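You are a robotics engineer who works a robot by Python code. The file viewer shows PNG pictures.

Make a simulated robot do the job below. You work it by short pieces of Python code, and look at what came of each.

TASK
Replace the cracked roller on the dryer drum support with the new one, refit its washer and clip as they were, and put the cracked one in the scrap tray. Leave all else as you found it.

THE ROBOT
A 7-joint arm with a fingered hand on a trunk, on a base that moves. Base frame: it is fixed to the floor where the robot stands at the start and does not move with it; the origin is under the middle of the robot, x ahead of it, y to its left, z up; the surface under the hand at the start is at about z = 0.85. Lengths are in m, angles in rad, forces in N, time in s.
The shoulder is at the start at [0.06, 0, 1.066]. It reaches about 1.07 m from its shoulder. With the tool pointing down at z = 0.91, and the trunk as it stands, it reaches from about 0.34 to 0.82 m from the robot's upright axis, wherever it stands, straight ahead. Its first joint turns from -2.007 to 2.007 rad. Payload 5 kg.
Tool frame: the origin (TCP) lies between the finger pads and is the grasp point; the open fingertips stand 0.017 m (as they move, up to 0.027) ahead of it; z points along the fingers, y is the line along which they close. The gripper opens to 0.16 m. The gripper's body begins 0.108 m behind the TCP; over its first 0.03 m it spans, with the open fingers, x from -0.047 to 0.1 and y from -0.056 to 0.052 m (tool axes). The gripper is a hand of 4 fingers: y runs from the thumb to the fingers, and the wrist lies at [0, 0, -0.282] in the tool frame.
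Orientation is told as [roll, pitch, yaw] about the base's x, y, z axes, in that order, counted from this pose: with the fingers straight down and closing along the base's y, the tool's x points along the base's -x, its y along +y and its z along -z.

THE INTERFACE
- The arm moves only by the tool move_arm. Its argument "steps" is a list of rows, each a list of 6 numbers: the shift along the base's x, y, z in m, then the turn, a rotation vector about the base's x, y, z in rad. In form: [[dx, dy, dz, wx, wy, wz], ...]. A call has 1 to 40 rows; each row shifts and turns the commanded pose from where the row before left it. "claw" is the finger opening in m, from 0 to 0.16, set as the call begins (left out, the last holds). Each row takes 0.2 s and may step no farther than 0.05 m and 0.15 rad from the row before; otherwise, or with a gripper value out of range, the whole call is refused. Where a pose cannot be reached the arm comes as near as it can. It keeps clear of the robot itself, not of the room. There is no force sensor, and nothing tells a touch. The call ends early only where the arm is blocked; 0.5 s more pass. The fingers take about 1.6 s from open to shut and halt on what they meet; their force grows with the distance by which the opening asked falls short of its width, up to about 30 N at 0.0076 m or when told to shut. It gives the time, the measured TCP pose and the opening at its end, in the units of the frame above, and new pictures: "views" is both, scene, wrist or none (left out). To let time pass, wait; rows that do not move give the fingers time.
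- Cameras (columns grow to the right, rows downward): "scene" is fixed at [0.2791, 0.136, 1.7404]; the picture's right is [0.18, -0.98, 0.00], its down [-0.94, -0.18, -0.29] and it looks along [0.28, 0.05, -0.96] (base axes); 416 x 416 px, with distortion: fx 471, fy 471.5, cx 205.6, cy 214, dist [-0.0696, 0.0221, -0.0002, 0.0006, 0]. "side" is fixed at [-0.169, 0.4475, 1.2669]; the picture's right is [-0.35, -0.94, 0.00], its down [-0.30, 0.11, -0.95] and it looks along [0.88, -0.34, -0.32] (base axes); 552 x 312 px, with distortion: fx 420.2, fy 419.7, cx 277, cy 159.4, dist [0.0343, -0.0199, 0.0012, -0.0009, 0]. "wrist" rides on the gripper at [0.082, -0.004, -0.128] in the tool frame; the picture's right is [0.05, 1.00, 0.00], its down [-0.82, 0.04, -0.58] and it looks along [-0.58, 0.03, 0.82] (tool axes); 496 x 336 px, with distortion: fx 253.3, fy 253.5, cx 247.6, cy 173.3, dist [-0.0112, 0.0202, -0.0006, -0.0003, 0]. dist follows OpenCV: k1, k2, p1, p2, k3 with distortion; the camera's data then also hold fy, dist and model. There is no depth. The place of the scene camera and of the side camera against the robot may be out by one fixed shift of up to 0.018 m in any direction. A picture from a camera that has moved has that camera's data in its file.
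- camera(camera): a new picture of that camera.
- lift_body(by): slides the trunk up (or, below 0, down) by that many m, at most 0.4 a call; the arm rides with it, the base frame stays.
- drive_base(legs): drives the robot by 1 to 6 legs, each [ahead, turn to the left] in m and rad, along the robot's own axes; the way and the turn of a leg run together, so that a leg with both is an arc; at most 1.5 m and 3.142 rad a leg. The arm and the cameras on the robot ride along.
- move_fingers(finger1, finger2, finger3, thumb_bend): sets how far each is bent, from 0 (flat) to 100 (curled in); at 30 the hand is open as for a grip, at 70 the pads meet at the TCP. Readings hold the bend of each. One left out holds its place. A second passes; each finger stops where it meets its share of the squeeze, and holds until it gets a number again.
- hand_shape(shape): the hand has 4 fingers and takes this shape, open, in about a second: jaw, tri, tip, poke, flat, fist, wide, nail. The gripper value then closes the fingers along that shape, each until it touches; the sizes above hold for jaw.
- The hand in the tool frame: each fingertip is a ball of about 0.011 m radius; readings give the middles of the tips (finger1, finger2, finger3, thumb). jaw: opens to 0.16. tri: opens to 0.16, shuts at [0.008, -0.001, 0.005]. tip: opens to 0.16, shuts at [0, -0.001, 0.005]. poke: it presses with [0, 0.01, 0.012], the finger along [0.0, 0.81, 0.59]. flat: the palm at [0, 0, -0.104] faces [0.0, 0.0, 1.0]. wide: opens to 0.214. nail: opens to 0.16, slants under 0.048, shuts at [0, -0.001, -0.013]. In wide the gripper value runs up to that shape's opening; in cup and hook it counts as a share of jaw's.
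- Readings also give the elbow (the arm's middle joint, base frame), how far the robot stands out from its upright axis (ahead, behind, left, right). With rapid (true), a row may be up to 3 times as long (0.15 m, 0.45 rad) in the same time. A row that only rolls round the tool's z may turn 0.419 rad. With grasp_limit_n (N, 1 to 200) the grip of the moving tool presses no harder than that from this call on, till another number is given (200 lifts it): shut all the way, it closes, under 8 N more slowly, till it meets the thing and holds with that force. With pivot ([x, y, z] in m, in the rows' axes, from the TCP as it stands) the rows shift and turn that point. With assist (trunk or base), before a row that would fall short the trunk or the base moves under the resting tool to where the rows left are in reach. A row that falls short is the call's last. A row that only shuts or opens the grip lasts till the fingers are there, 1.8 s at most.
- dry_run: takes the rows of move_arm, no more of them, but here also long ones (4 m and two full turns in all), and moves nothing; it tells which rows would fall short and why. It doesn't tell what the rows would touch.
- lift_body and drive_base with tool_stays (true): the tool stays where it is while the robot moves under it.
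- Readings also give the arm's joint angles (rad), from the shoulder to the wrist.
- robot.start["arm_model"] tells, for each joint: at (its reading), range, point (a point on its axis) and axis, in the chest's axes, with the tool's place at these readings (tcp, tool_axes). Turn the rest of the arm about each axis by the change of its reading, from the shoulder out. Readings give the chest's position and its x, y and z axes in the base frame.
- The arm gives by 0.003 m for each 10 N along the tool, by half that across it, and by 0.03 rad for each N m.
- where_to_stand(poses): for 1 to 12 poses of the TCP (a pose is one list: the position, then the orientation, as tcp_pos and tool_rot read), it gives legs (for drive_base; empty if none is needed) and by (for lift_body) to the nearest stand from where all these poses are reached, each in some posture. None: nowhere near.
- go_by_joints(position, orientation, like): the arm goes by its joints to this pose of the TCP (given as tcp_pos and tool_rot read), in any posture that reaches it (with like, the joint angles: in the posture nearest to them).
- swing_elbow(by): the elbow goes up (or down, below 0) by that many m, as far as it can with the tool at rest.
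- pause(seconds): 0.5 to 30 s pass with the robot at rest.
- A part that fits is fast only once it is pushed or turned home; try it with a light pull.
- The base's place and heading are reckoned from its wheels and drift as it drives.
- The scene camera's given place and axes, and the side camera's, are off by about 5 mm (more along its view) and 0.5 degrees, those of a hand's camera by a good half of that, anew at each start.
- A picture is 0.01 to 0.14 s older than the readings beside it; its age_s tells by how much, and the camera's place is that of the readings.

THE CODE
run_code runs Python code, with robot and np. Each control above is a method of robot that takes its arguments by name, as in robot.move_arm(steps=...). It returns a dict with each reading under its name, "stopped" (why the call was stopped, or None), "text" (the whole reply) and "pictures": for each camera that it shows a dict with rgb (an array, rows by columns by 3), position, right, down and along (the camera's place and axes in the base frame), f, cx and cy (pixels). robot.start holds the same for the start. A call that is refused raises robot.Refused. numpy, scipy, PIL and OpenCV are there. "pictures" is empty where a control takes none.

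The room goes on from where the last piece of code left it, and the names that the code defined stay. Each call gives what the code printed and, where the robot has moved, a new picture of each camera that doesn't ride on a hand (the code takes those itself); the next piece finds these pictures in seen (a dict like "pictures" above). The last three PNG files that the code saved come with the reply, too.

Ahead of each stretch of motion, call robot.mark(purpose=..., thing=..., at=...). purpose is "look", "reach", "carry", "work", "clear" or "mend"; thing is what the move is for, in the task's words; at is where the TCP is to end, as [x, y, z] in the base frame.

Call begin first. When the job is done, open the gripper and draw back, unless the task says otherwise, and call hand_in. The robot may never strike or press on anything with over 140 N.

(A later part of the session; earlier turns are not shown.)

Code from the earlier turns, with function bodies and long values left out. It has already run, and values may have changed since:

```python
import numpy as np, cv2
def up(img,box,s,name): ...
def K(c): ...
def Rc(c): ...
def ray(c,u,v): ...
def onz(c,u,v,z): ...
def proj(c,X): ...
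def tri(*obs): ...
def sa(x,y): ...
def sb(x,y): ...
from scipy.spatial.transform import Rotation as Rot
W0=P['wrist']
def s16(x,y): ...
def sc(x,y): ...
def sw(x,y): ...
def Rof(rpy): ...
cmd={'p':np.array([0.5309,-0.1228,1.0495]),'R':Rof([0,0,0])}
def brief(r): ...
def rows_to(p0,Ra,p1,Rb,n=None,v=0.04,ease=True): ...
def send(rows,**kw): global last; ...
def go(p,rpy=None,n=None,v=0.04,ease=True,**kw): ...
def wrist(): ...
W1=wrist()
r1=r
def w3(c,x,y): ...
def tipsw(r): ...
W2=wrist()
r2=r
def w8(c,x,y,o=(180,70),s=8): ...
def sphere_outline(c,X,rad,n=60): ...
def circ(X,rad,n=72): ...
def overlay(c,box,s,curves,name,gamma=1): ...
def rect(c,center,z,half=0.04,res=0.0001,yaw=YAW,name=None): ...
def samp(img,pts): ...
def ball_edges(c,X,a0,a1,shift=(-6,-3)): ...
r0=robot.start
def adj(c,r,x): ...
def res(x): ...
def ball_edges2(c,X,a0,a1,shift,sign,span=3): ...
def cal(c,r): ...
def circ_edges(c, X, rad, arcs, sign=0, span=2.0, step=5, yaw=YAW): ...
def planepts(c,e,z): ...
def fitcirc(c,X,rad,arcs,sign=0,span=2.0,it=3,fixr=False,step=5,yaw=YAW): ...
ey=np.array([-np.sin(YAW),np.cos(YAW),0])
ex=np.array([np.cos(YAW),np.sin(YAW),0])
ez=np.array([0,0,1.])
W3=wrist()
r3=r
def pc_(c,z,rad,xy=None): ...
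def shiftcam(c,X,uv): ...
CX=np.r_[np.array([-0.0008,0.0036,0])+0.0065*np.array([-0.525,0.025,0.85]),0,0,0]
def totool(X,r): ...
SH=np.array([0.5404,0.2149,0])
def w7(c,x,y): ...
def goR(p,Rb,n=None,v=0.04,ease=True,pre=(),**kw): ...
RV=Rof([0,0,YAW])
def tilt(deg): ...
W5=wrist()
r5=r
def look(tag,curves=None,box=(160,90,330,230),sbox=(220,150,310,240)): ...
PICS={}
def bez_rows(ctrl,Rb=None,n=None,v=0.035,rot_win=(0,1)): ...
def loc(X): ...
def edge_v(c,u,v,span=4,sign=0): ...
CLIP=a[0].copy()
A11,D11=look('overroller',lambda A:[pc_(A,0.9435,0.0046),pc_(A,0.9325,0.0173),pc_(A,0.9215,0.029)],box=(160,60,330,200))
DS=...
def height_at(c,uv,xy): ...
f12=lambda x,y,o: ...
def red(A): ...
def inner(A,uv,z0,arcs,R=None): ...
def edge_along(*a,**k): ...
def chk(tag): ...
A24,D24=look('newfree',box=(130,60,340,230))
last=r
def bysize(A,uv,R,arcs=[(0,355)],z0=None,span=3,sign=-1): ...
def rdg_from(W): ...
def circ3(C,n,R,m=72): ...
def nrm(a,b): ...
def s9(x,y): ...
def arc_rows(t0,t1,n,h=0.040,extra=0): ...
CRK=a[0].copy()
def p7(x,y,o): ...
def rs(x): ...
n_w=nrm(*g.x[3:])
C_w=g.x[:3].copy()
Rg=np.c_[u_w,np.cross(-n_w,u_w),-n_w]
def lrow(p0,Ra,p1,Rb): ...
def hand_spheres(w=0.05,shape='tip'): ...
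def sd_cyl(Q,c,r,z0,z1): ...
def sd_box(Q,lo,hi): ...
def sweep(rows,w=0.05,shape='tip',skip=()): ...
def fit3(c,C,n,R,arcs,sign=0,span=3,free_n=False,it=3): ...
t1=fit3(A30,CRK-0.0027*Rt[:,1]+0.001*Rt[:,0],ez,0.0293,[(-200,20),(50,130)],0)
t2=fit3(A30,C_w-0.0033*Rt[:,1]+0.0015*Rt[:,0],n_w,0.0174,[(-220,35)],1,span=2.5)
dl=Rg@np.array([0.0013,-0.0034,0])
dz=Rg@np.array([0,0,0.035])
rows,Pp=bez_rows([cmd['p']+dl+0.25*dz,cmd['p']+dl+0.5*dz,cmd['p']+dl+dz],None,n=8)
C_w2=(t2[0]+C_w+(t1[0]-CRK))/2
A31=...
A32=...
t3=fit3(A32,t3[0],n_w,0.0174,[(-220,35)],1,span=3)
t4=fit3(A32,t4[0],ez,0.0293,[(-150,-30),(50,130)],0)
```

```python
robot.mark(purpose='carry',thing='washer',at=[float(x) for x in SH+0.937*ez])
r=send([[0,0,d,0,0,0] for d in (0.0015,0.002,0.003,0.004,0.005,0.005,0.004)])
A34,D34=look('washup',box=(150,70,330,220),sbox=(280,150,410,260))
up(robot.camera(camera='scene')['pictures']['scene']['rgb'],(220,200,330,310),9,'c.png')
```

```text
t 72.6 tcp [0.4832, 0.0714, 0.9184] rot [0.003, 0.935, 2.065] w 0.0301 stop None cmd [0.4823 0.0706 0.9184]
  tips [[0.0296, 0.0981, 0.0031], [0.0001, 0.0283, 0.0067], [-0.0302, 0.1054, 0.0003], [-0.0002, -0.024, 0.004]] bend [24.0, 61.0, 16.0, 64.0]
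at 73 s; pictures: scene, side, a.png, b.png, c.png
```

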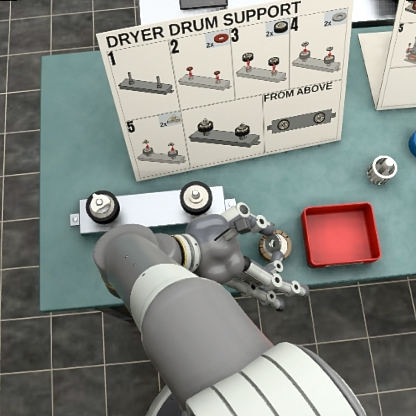

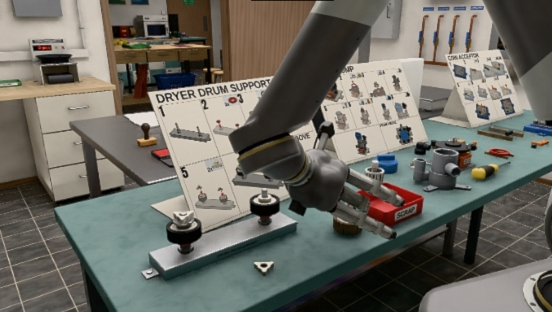

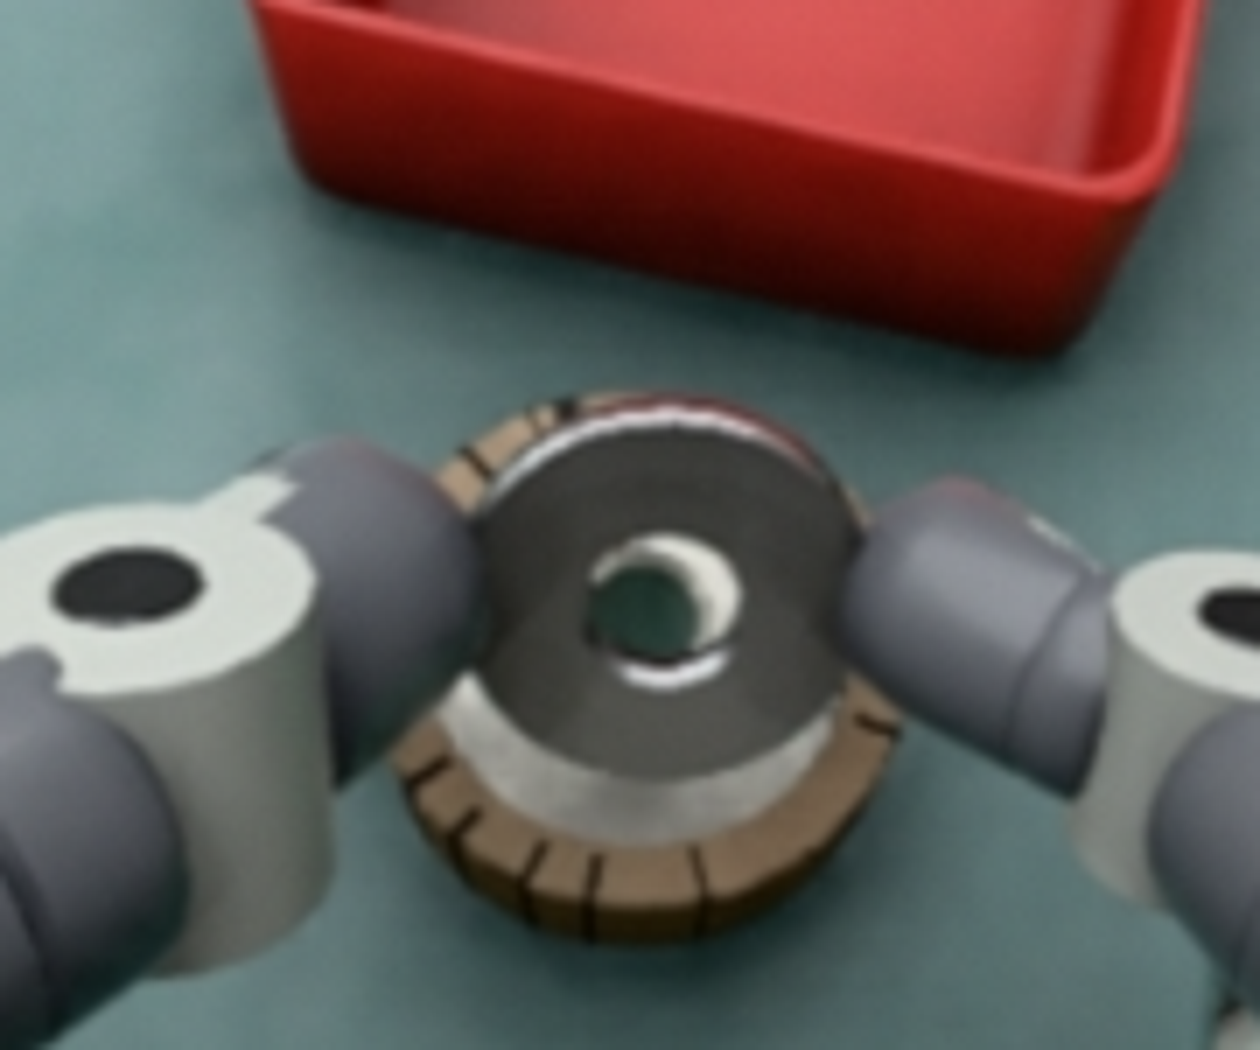

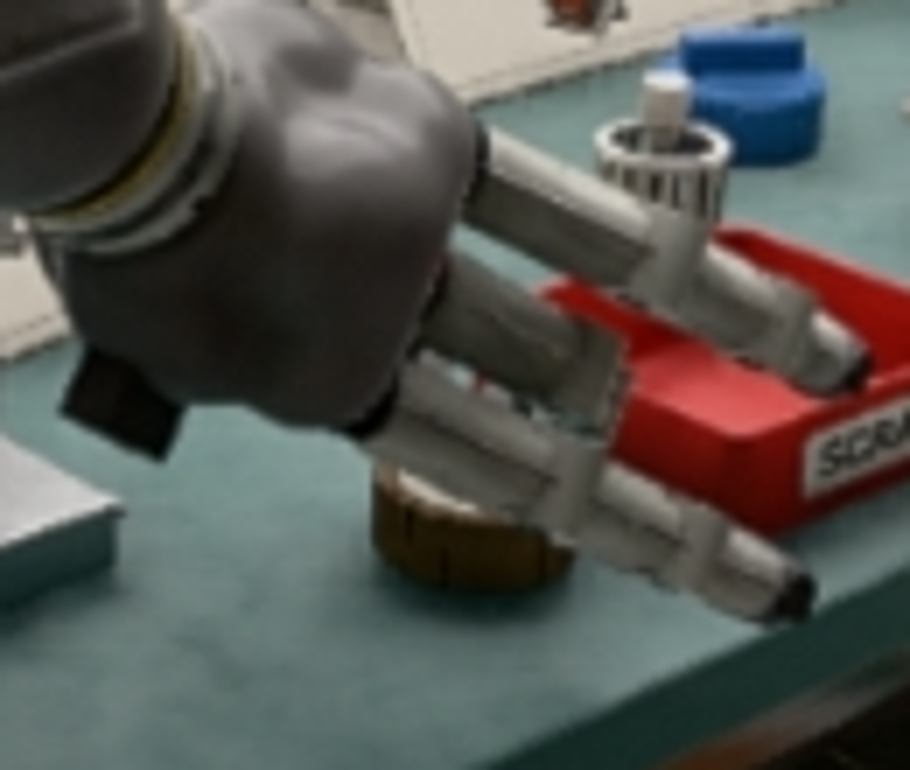

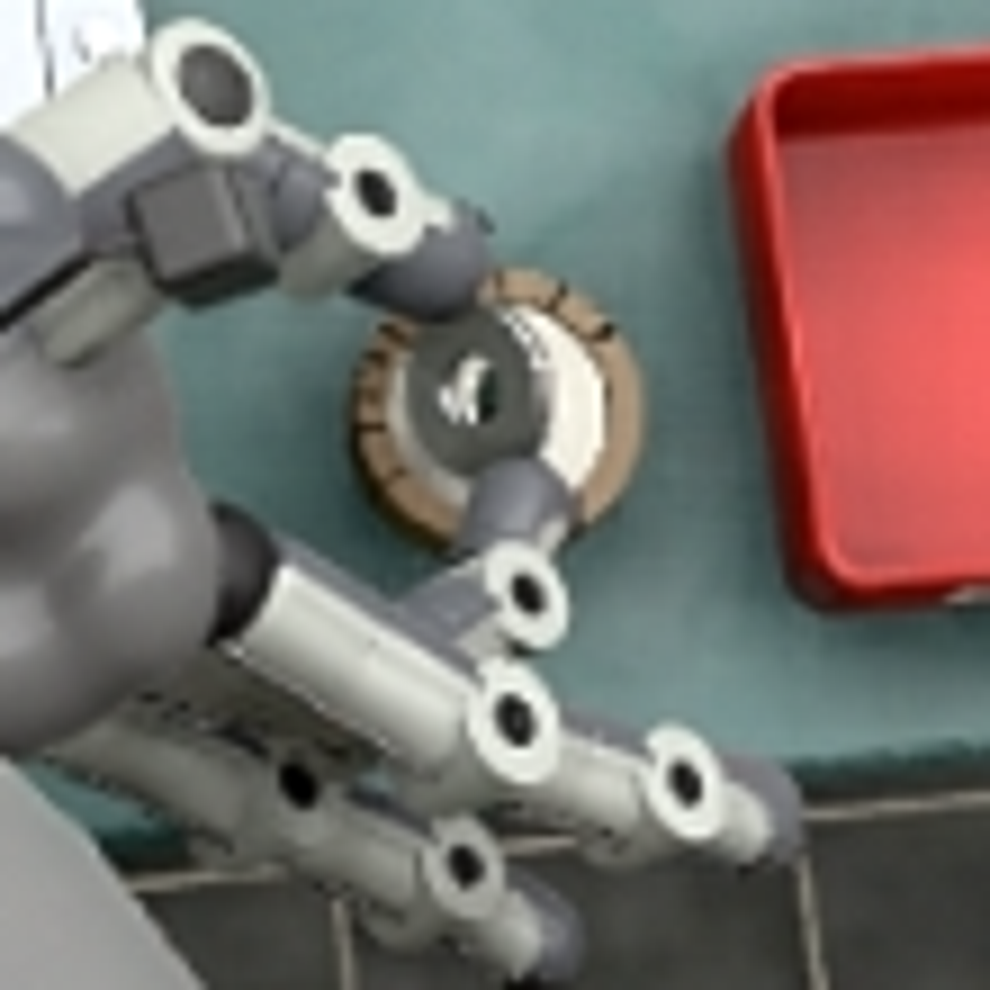

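```python
# fixed camera-to-tool transform (mean over the pictures), so in-hand measures do not carry the readings' noise
Ls=[(W0,r0),(W1,r1),(W2,r2),(W3,r3),(W5,r5)]+[(v[0],v[3]) for k,v in PICS.items() if k!='atwasher']
pcam=np.median([Rof(r['tool_rot']).T@(W['position']-np.array(r['tcp_pos'])) for W,r in Ls],axis=0)
Rcam=Rot.from_matrix([Rof(r['tool_rot']).T@Rc(W).T for W,r in Ls]).mean().as_matrix(); print(pcam,Rcam.T)
def toolcam(W):
    d=dict(W); d['position']=np.array([0.082,-0.004,-0.128])+CX[:3]; d['right'],d['down'],d['along']=Rcam.T; return d
Tc=toolcam(A34)
w1=fit3(Tc,onz(Tc,150+664/7,70+605/7,0.0025),np.array([0,0,-1.]),0.0174,[(-150,-30),(40,140)],1,span=2.5); print('in hand',w1[0],w1[3])
w2=fit3(Tc,w1[0],np.array([0,0,-1.]),0.0174,[(-150,-30),(40,140)],1,span=2.5,free_n=True); print('free',w2[0],w2[1],w2[3])
INH=w1[0].copy()
tgt=SH+0.9625*ez-RV@np.array([INH[0],INH[1],0])-0.0006*ex
p0=cmd['p'].copy()
rows,Pp=bez_rows([p0+0.06*ez,tgt-0.08*ex-0.05*ey+0.045*ez,tgt+0.04*ez,tgt],RV,n=26,rot_win=(0.0,0.88))
sweep(rows,w=0.032,skip=('washer',)); print(loc(Pp)[::2])
print(robot.dry_run(steps=[[float(x) for x in a] for a in rows])['text'])
```

```text
[ 0.0822 -0.0038 -0.1284] [[ 0.0517  0.9987 -0.    ]
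 [-0.8151  0.0422 -0.5778]
 [-0.5771  0.0299  0.8162]]
in hand [-0.0003  0.0019  0.0041] 0.1523216908527053
free [0.0009 0.0021 0.0022] [-0.0266  0.0596 -0.9979] 0.1027990620325759
26 rows; max step 0.012 0.128 {'table': (0.0474, 0), 'bar': (0.0668, 0), 'new': (0.0043, 25), 'left': (0.034, 25), 'tray': (0.0588, 0), 'crk': (0.0251, 0), 'card': (0.0828, 25)}
[[-0.0957 -0.1227  0.9184]
 [-0.0956 -0.1226  0.9219]
 [-0.0953 -0.1213  0.9316]
 [-0.0939 -0.1166  0.9457]
 [-0.09   -0.1066  0.9612]
 [-0.0826 -0.0916  0.9751]
 [-0.0716 -0.0736  0.9853]
 [-0.0578 -0.055   0.9914]
 [-0.0423 -0.0374  0.9932]
 [-0.0268 -0.0223  0.9909]
 [-0.0133 -0.0109  0.9845]
 [-0.0042 -0.0041  0.975 ]
 [-0.0011 -0.002   0.966 ]
 [-0.0009 -0.0019  0.9625]]
every row is in reach
fingertips at the last pose, as now bent (base frame): [[0.485, 0.299, 0.959], [0.533, 0.24, 0.956], [0.54, 0.322, 0.962], [0.547, 0.19, 0.958]]
at 73 s; pictures: scene, side
```

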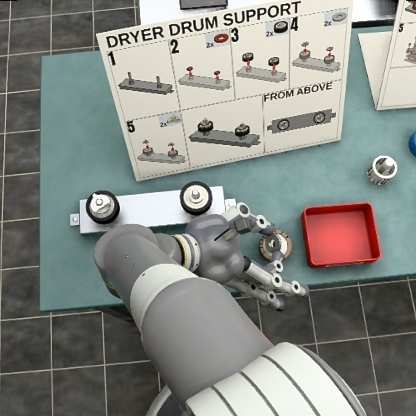

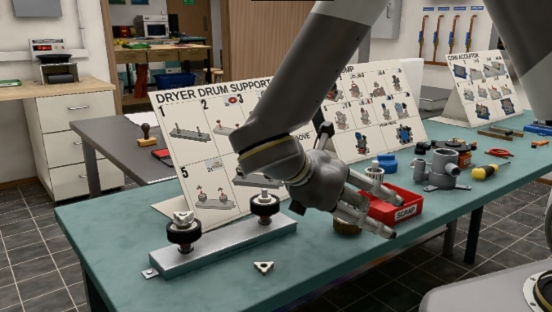

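```python
r=send(rows); print(r['joint angles'])
A35,D35=look('washover',box=(160,70,330,210))
```

```text
t 78.2 tcp [0.5408, 0.2136, 0.9628] rot [-0.002, 0.002, 0.285] w 0.0302 stop None cmd [0.5401 0.2128 0.9625]
  tips [[0.0294, 0.0947, 0.004], [0.0001, 0.0283, 0.0067], [-0.0302, 0.1054, 0.0003], [-0.0002, -0.024, 0.004]] bend [27.0, 61.0, 17.0, 64.0]
[-0.145, 0.37, 0.333, 1.765, -0.471, 1.211, -1.662]
at 78 s; pictures: scene, side, a.png, b.png
```

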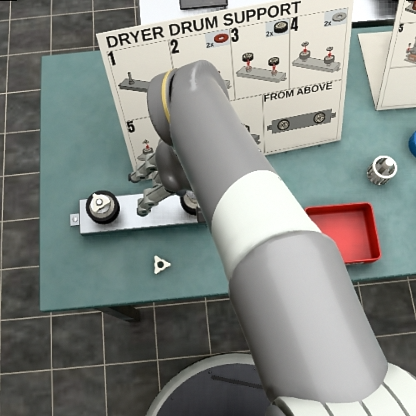

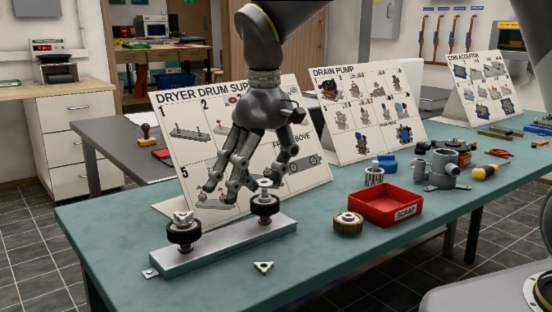

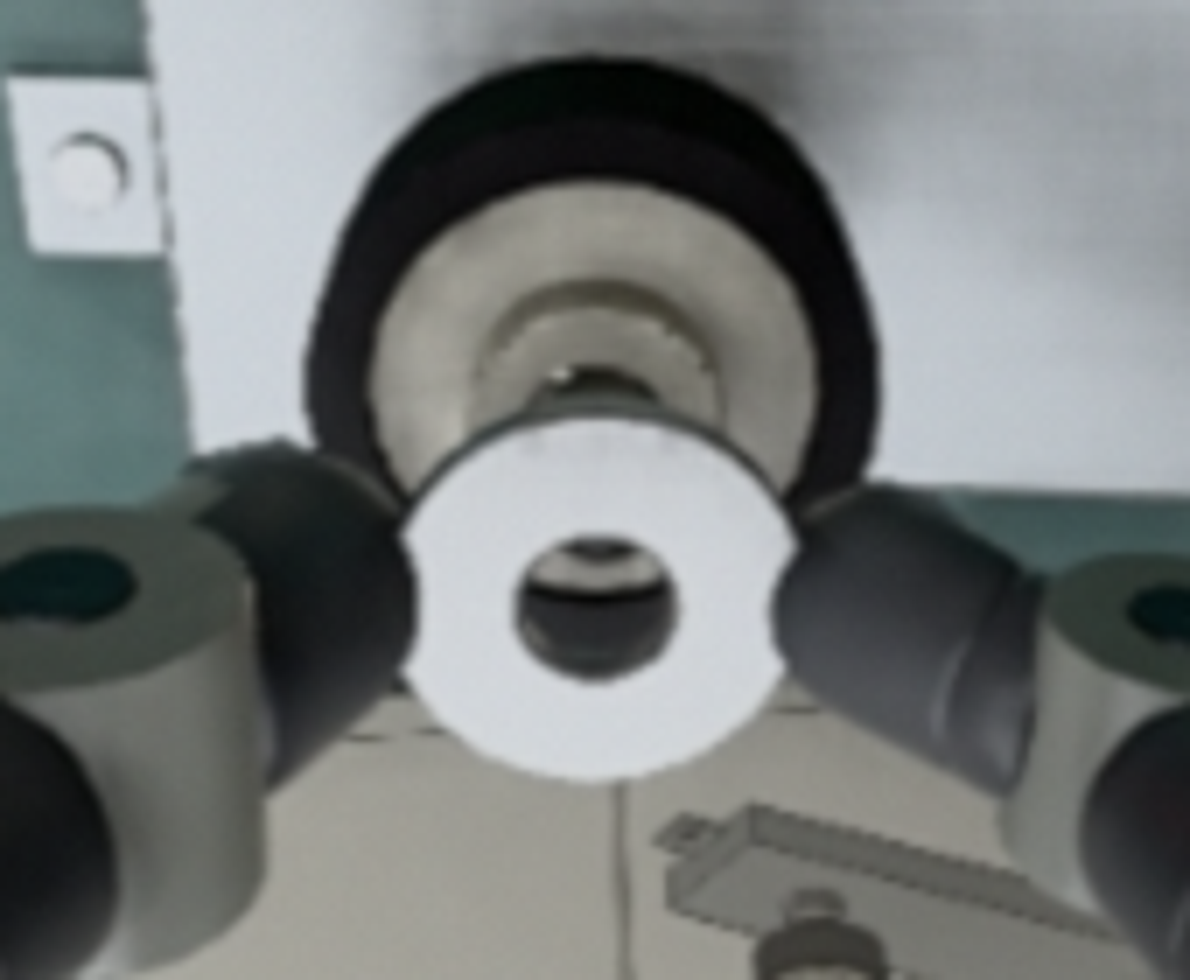

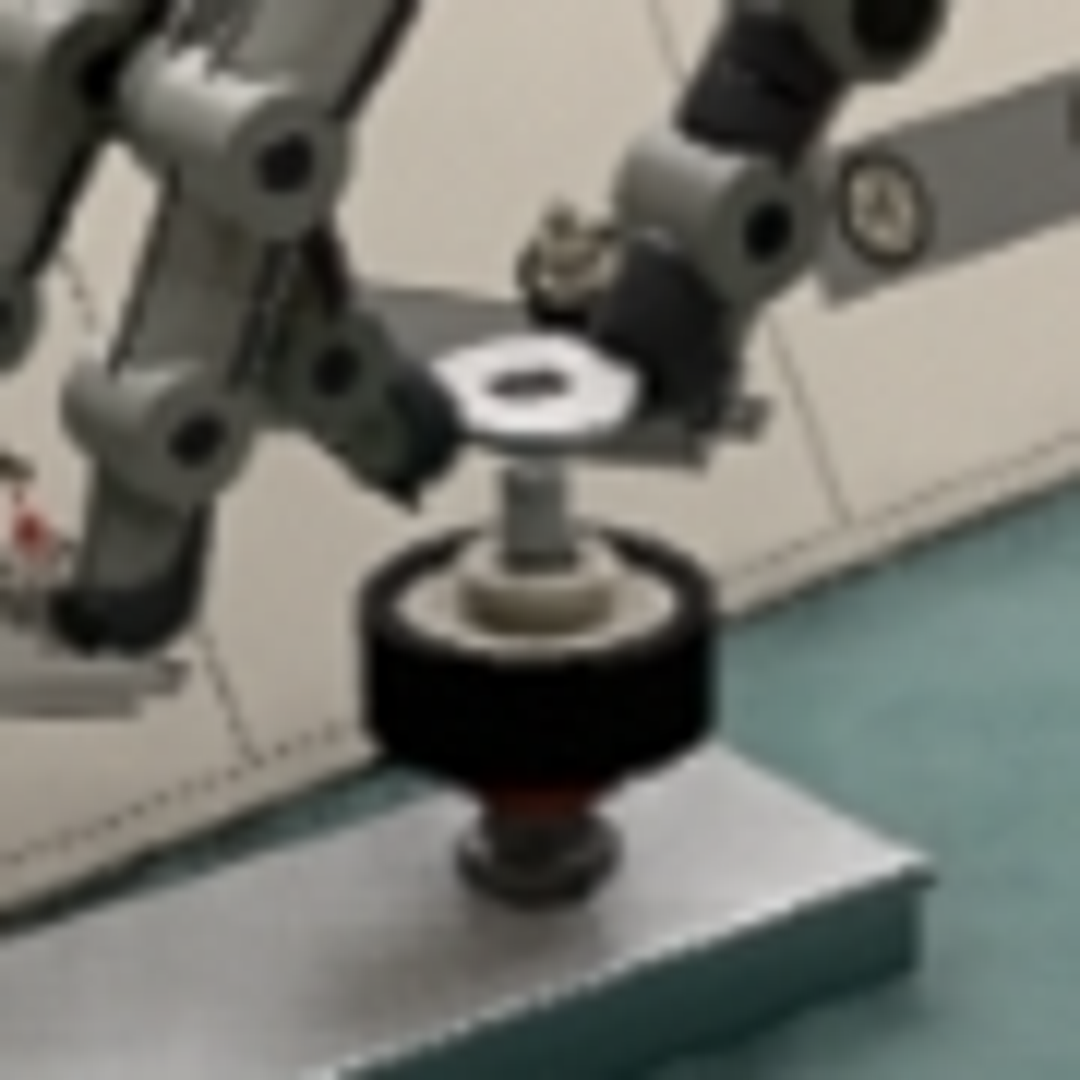

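```python
def axis_from(A):
    a=fitcirc(A,[*SH[:2],0.9192],0.0226,[(-200,20)],-1,span=4); b=fitcirc(A,[*SH[:2],0.9192],0.0226,[(-200,20)],-1,span=4); o=A['position']
    return a[0],a[1],a[3]
for nm,A in(('24',A24),('35',A35)): 
    X,R_,e=axis_from(A); print(nm,'roller inner',loc(X),R_,e)
a=fitcirc(A24,onz(A24,130+770/7,60+925/7,0.9435),0.0046,[(0,350)],-1,step=10,span=4); print('24 shaft top',loc(a[0]),a[1])
for z in (0.957,0.958,0.959,0.960):
    a=fitcirc(A35,onz(A35,160+596/7,70+600/7,z),0.0174,[(-150,-30),(40,140)],-1,span=3); b=fitcirc(A35,a[0],0.0069,[(0,350)],1,step=10); print(z,'washer',loc(a[0]),a[1],'hole',loc(b[0]),b[1])
Dn=dict(DS,rgb=D35['rgb'])
overlay(Dn,(240,165,295,220),16,[pc_(Dn,0.958,0.0174),pc_(Dn,0.958,0.0069),pc_(Dn,0.9215,0.0295),pc_(Dn,0.935,0.0056)],'b.png',0.8)
overlay(A35,(200,85,290,190),11,[pc_(A35,0.9435,0.0046),pc_(A35,0.942,0.0056),pc_(A35,0.9192,0.0226),pc_(A35,0.958,0.0174)],'a.png',0.7)
```

```text
24 roller inner [[ 0.0009 -0.0003  0.9192]] 0.02240495542445906 0.14469748163467924
35 roller inner [[ 0.001  -0.0012  0.9192]] 0.022613770900973527 0.10148204399512001
24 shaft top [[0.0007 0.0002 0.9435]] 0.004758659864156694
0.957 washer [[ 0.003  -0.0006  0.957 ]] 0.017934090822349175 hole [[ 0.0028 -0.0007  0.957 ]] 0.007120017521162394
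0.958 washer [[ 0.0024 -0.0006  0.958 ]] 0.017795272789333155 hole [[ 0.0022 -0.0007  0.958 ]] 0.007064982830617141
0.959 washer [[ 0.0017 -0.0006  0.959 ]] 0.017656455126870026 hole [[ 0.0016 -0.0007  0.959 ]] 0.007009947960906847
0.96 washer [[ 0.0011 -0.0007  0.96  ]] 0.01751763835013036 hole [[ 0.001  -0.0007  0.96  ]] 0.006954912920381007
at 78 s; pictures: b.png, a.png
```

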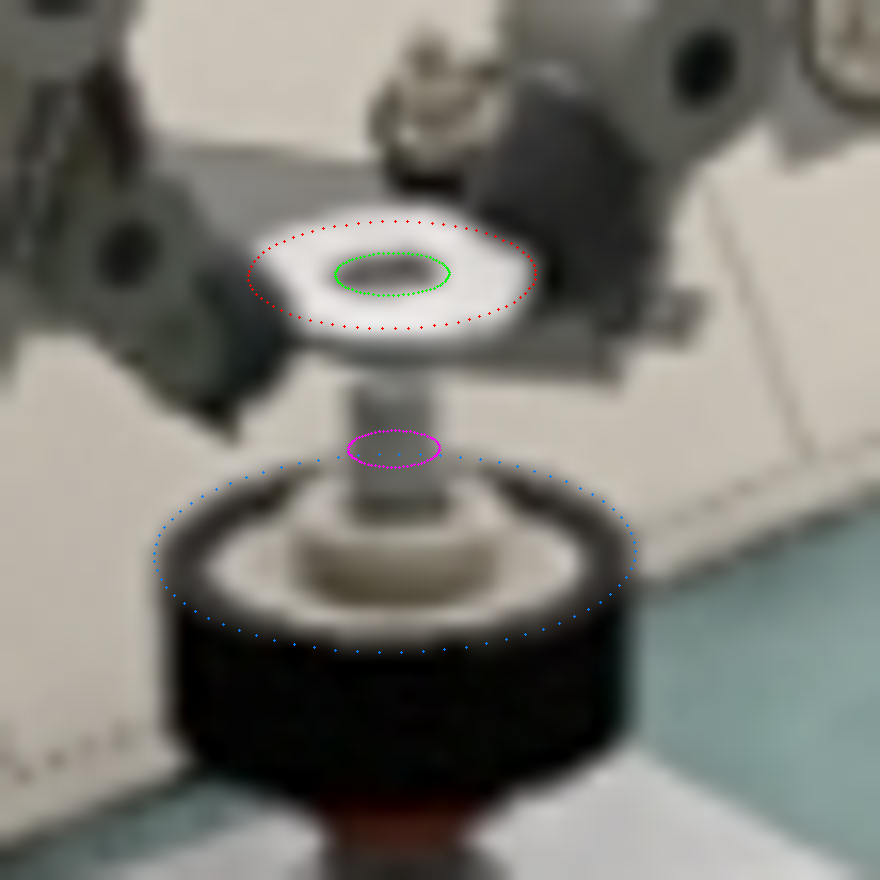

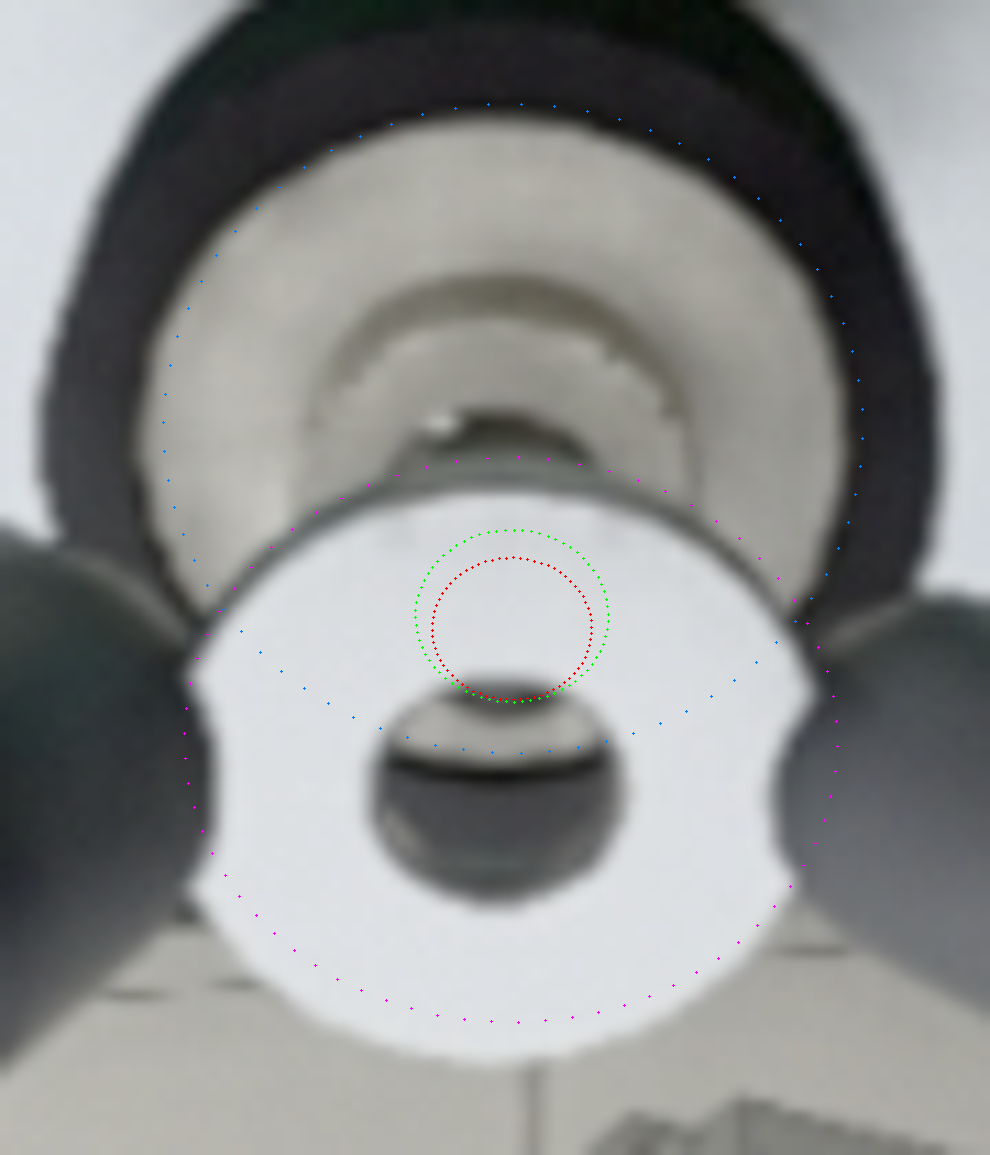

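```python
r=go(np.r_[cmd['p'][:2],0.9465],n=6)
A36,D36=look('washin',box=(160,80,330,220))
```

```text
t 79.7 tcp [0.5402, 0.213, 0.9454] rot [-0.002, 0.002, 0.285] w 0.0302 stop None cmd [0.5401 0.2128 0.9465]
  tips [[0.0294, 0.0947, 0.004], [0.0001, 0.0283, 0.0067], [-0.0302, 0.1054, 0.0003], [-0.0002, -0.024, 0.004]] bend [27.0, 61.0, 17.0, 64.0]
at 80 s; pictures: scene, side, a.png, b.png
```

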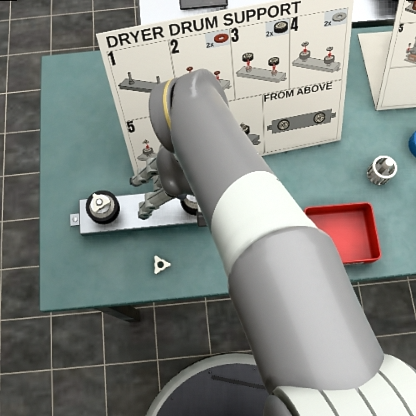

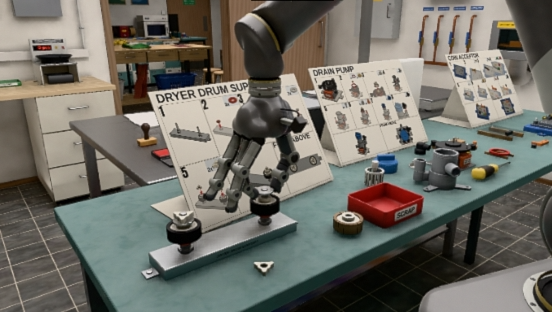

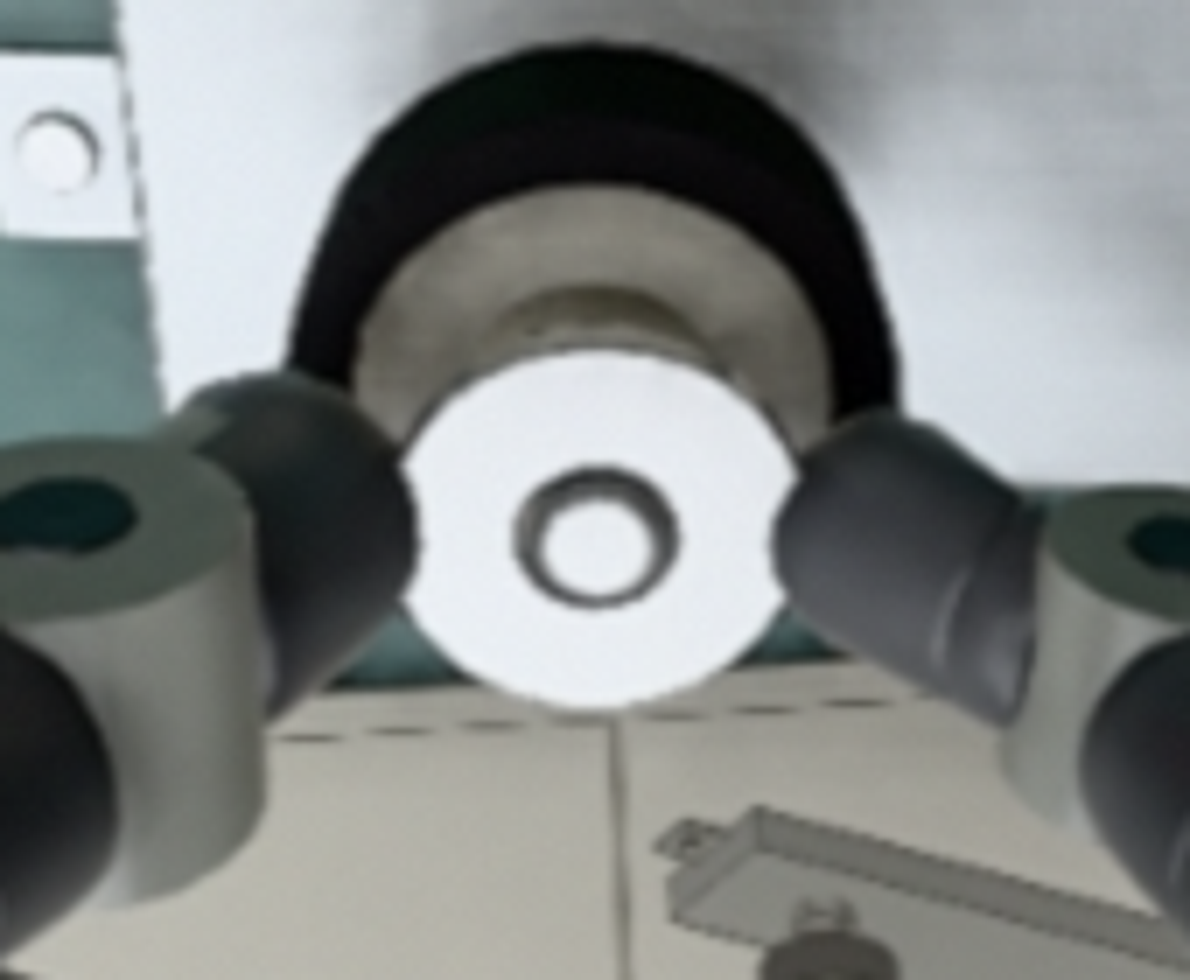

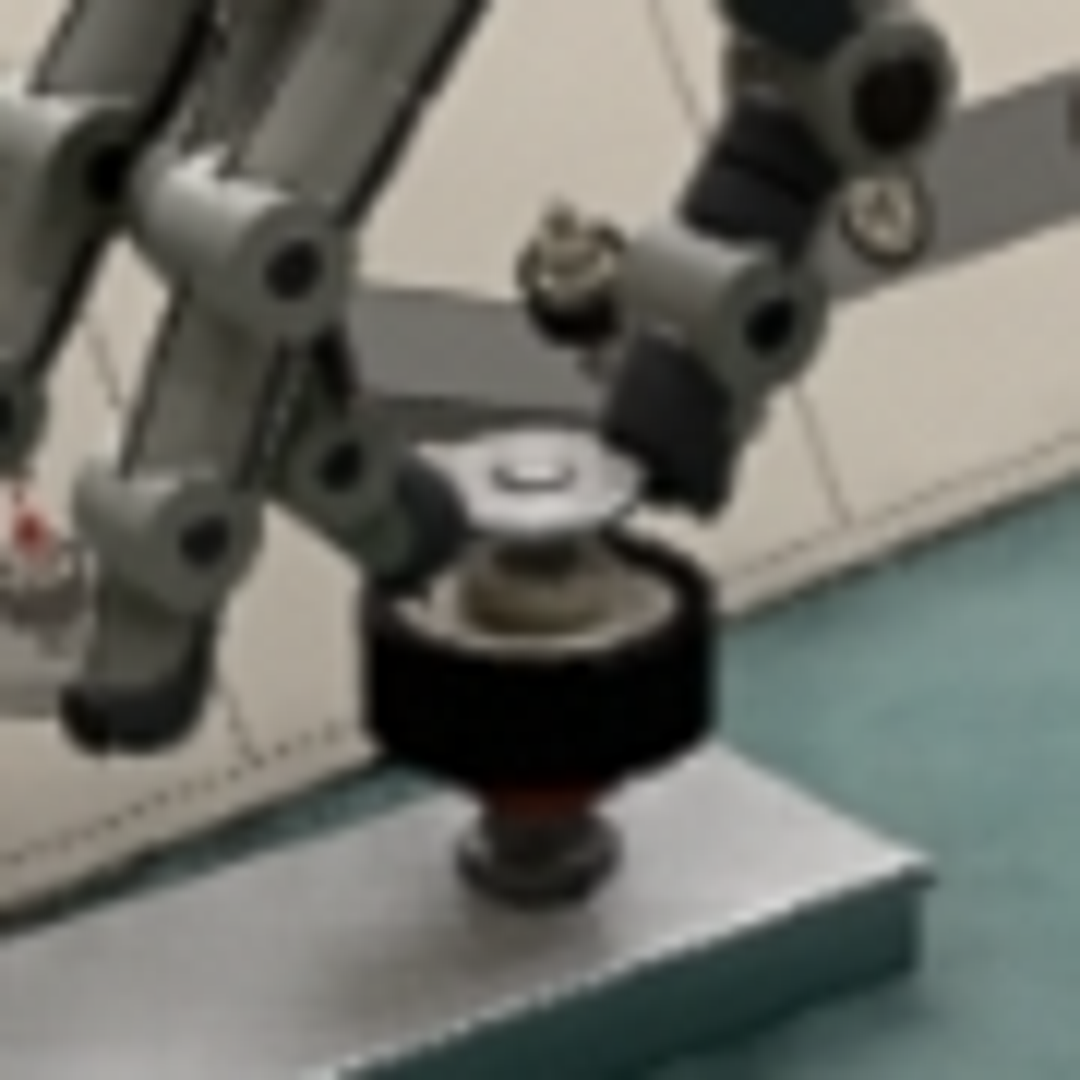

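```python
r=go(np.r_[cmd['p'][:2],0.9378],n=4)
robot.mark(purpose='clear',thing='washer',at=[float(x) for x in cmd['p']+0.035*ez])
r=send([[0]*6],claw=0.05)
A37,D37=look('washfree',box=(160,80,330,220))
up(D11['rgb'],(220,150,310,240),12,'c.png')
```

```text
t 80.7 tcp [0.5411, 0.2126, 0.9399] rot [0.004, -0.001, 0.283] w 0.0307 stop None cmd [0.5401 0.2128 0.9378]
  tips [[0.0294, 0.0947, 0.004], [0.0001, 0.0283, 0.0067], [-0.0302, 0.1054, 0.0003], [-0.0002, -0.024, 0.004]] bend [27.0, 61.0, 17.0, 64.0]
t 82.2 tcp [0.54, 0.2126, 0.9363] rot [0.001, 0.003, 0.286] w 0.0534 stop None cmd [0.5401 0.2128 0.9378]
  tips [[0.0304, 0.1241, -0.0143], [0.0001, 0.0367, 0.0063], [-0.03, 0.1238, -0.0146], [0.0001, -0.0388, 0.0044]] bend [2.0, 57.0, 2.0, 57.0]
at 82 s; pictures: scene, side, a.png, b.png, c.png
```

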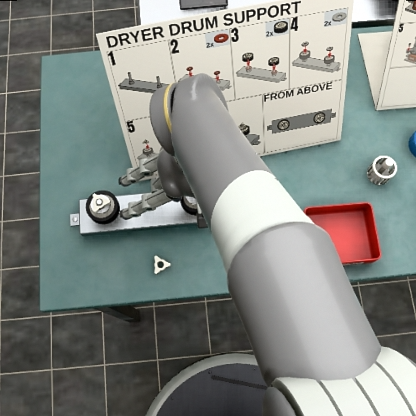

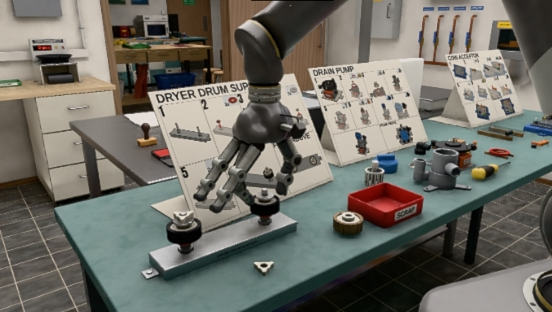

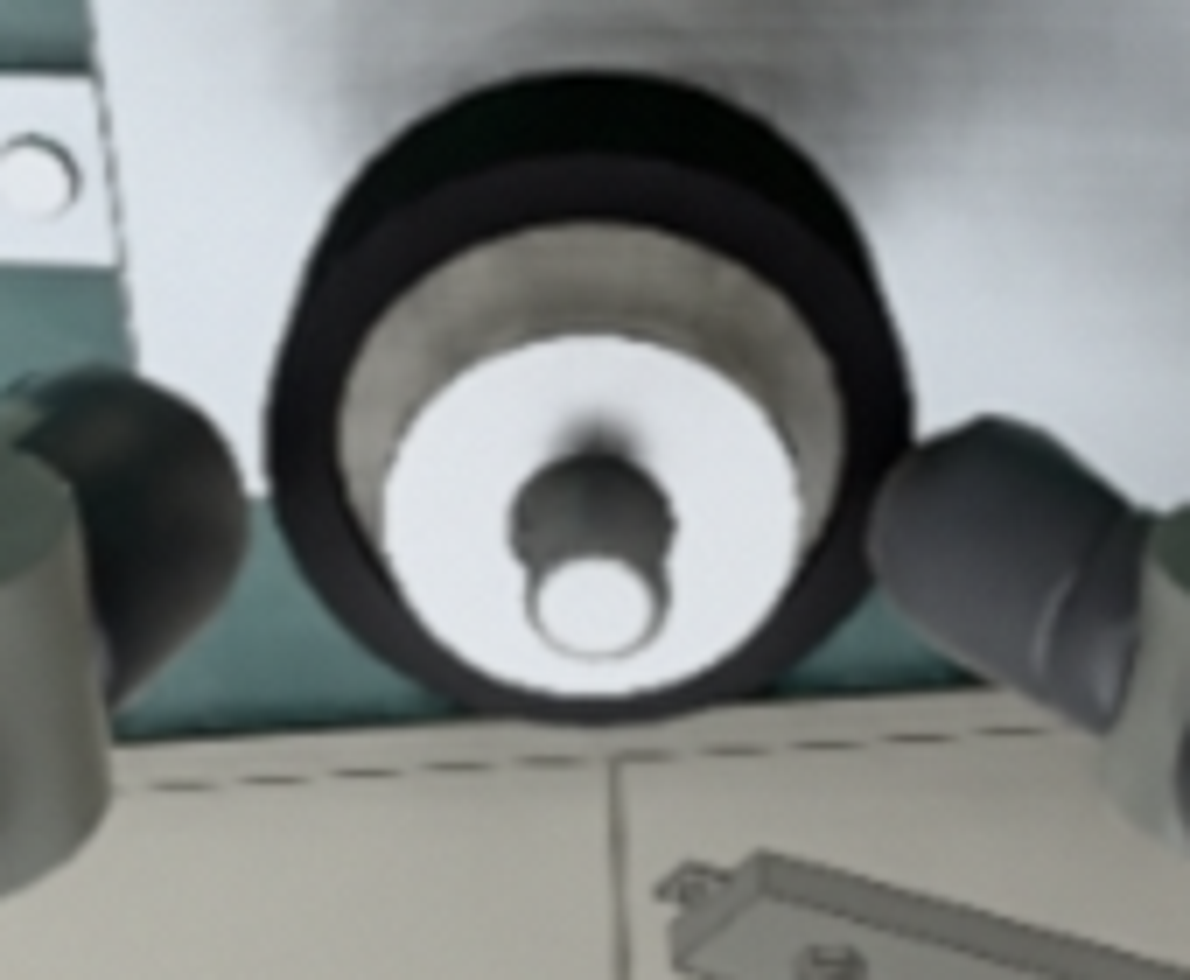

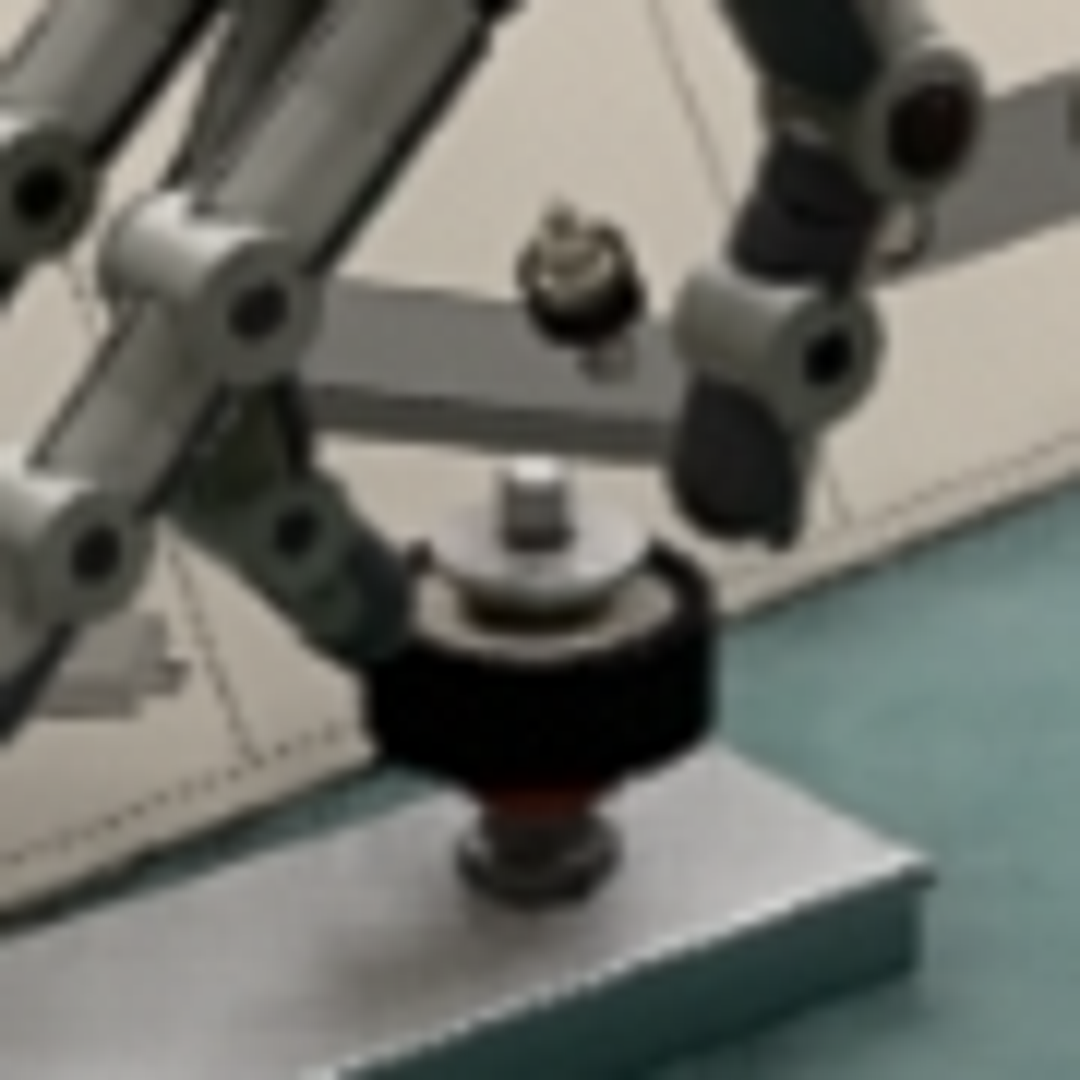

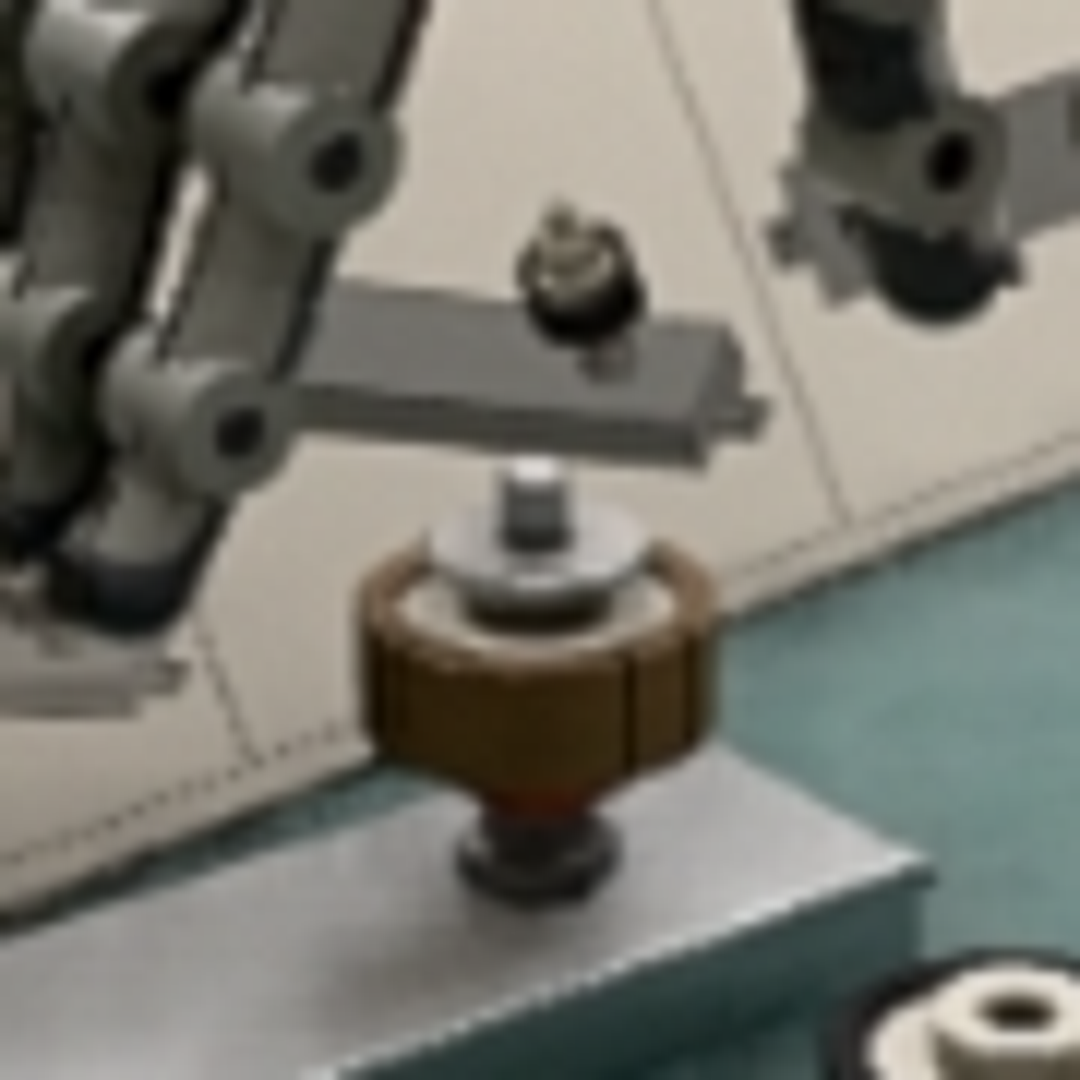

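```python
CXY=np.r_[CLIP[:2],0]
tgt=CXY-0.0037*ey+0.915*ez
p0=cmd['p'].copy()
rows,Pp=bez_rows([p0+0.045*ez,p0+0.055*ez-0.07*ex,tgt+0.06*ez-0.02*ey,tgt+0.03*ez,tgt],RV,v=0.03)
sweep(rows,w=0.052,skip=('washer',)); print(loc(Pp))
robot.mark(purpose='reach',thing='clip',at=[float(x) for x in CXY-0.0037*ey+0.862*ez])
r=send(rows)
r=robot.hand_shape(shape='nail'); last=r; brief(r)
r=go(CXY-0.0037*ey+0.886*ez,n=10,claw=0.04)
A38,D38=look('overclip',lambda A:[pc_(A,0.856,0.0068,CLIP)]+[sphere_outline(A,tipsw(last)[i],0.0105) for i in(1,3)],box=(160,70,330,220),sbox=(200,200,300,300))
```

```text
10 rows; max step 0.028 0.0 {'table': (0.044, 9), 'bar': (0.0476, 0), 'new': (-0.0006, 0), 'left': (0.0239, 0), 'tray': (0.1545, 0), 'crk': (0.1041, 0), 'card': (0.072, 0)}
[[-0.0009 -0.0019  0.9378]
 [-0.0013 -0.0019  0.9431]
 [-0.0065 -0.0014  0.9564]
 [-0.0222  0.0019  0.97  ]
 [-0.0451  0.011   0.977 ]
 [-0.0685  0.0261  0.9758]
 [-0.0874  0.0446  0.9669]
 [-0.099   0.0619  0.9518]
 [-0.1033  0.0727  0.9342]
 [-0.104   0.076   0.9203]
 [-0.104   0.0763  0.915 ]]
t 84.6 tcp [0.4199, 0.2596, 0.9161] rot [0.001, 0.004, 0.286] w 0.0518 stop None cmd [0.4194 0.2596 0.915 ]
  tips [[0.0299, 0.1251, -0.0145], [0.0001, 0.0355, 0.0058], [-0.0294, 0.1241, -0.0148], [0.0003, -0.0379, 0.0041]] bend [1.0, 57.0, 2.0, 57.0]
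t 85.5 tcp [0.4199, 0.2598, 0.9161] rot [0.001, 0.003, 0.286] w 0.1589 stop None cmd [0.4194 0.2596 0.915 ]
  tips [[0.0299, 0.1251, -0.0145], [0.0002, 0.0888, 0.0069], [-0.0294, 0.1241, -0.0148], [-0.0001, -0.0875, 0.0058]] bend [1.0, 31.0, 2.0, 32.0]
t 90.2 tcp [0.4201, 0.2596, 0.8855] rot [0.001, 0.003, 0.286] w 0.0396 stop None cmd [0.4194 0.2596 0.886 ]
  tips [[0.03, 0.1241, -0.0144], [0.0001, 0.03, -0.0118], [-0.0299, 0.1229, -0.0132], [-0.0001, -0.0326, -0.0138]] bend [2.0, 65.0, 2.0, 50.0]
at 90 s; pictures: scene, side, a.png, b.png
```

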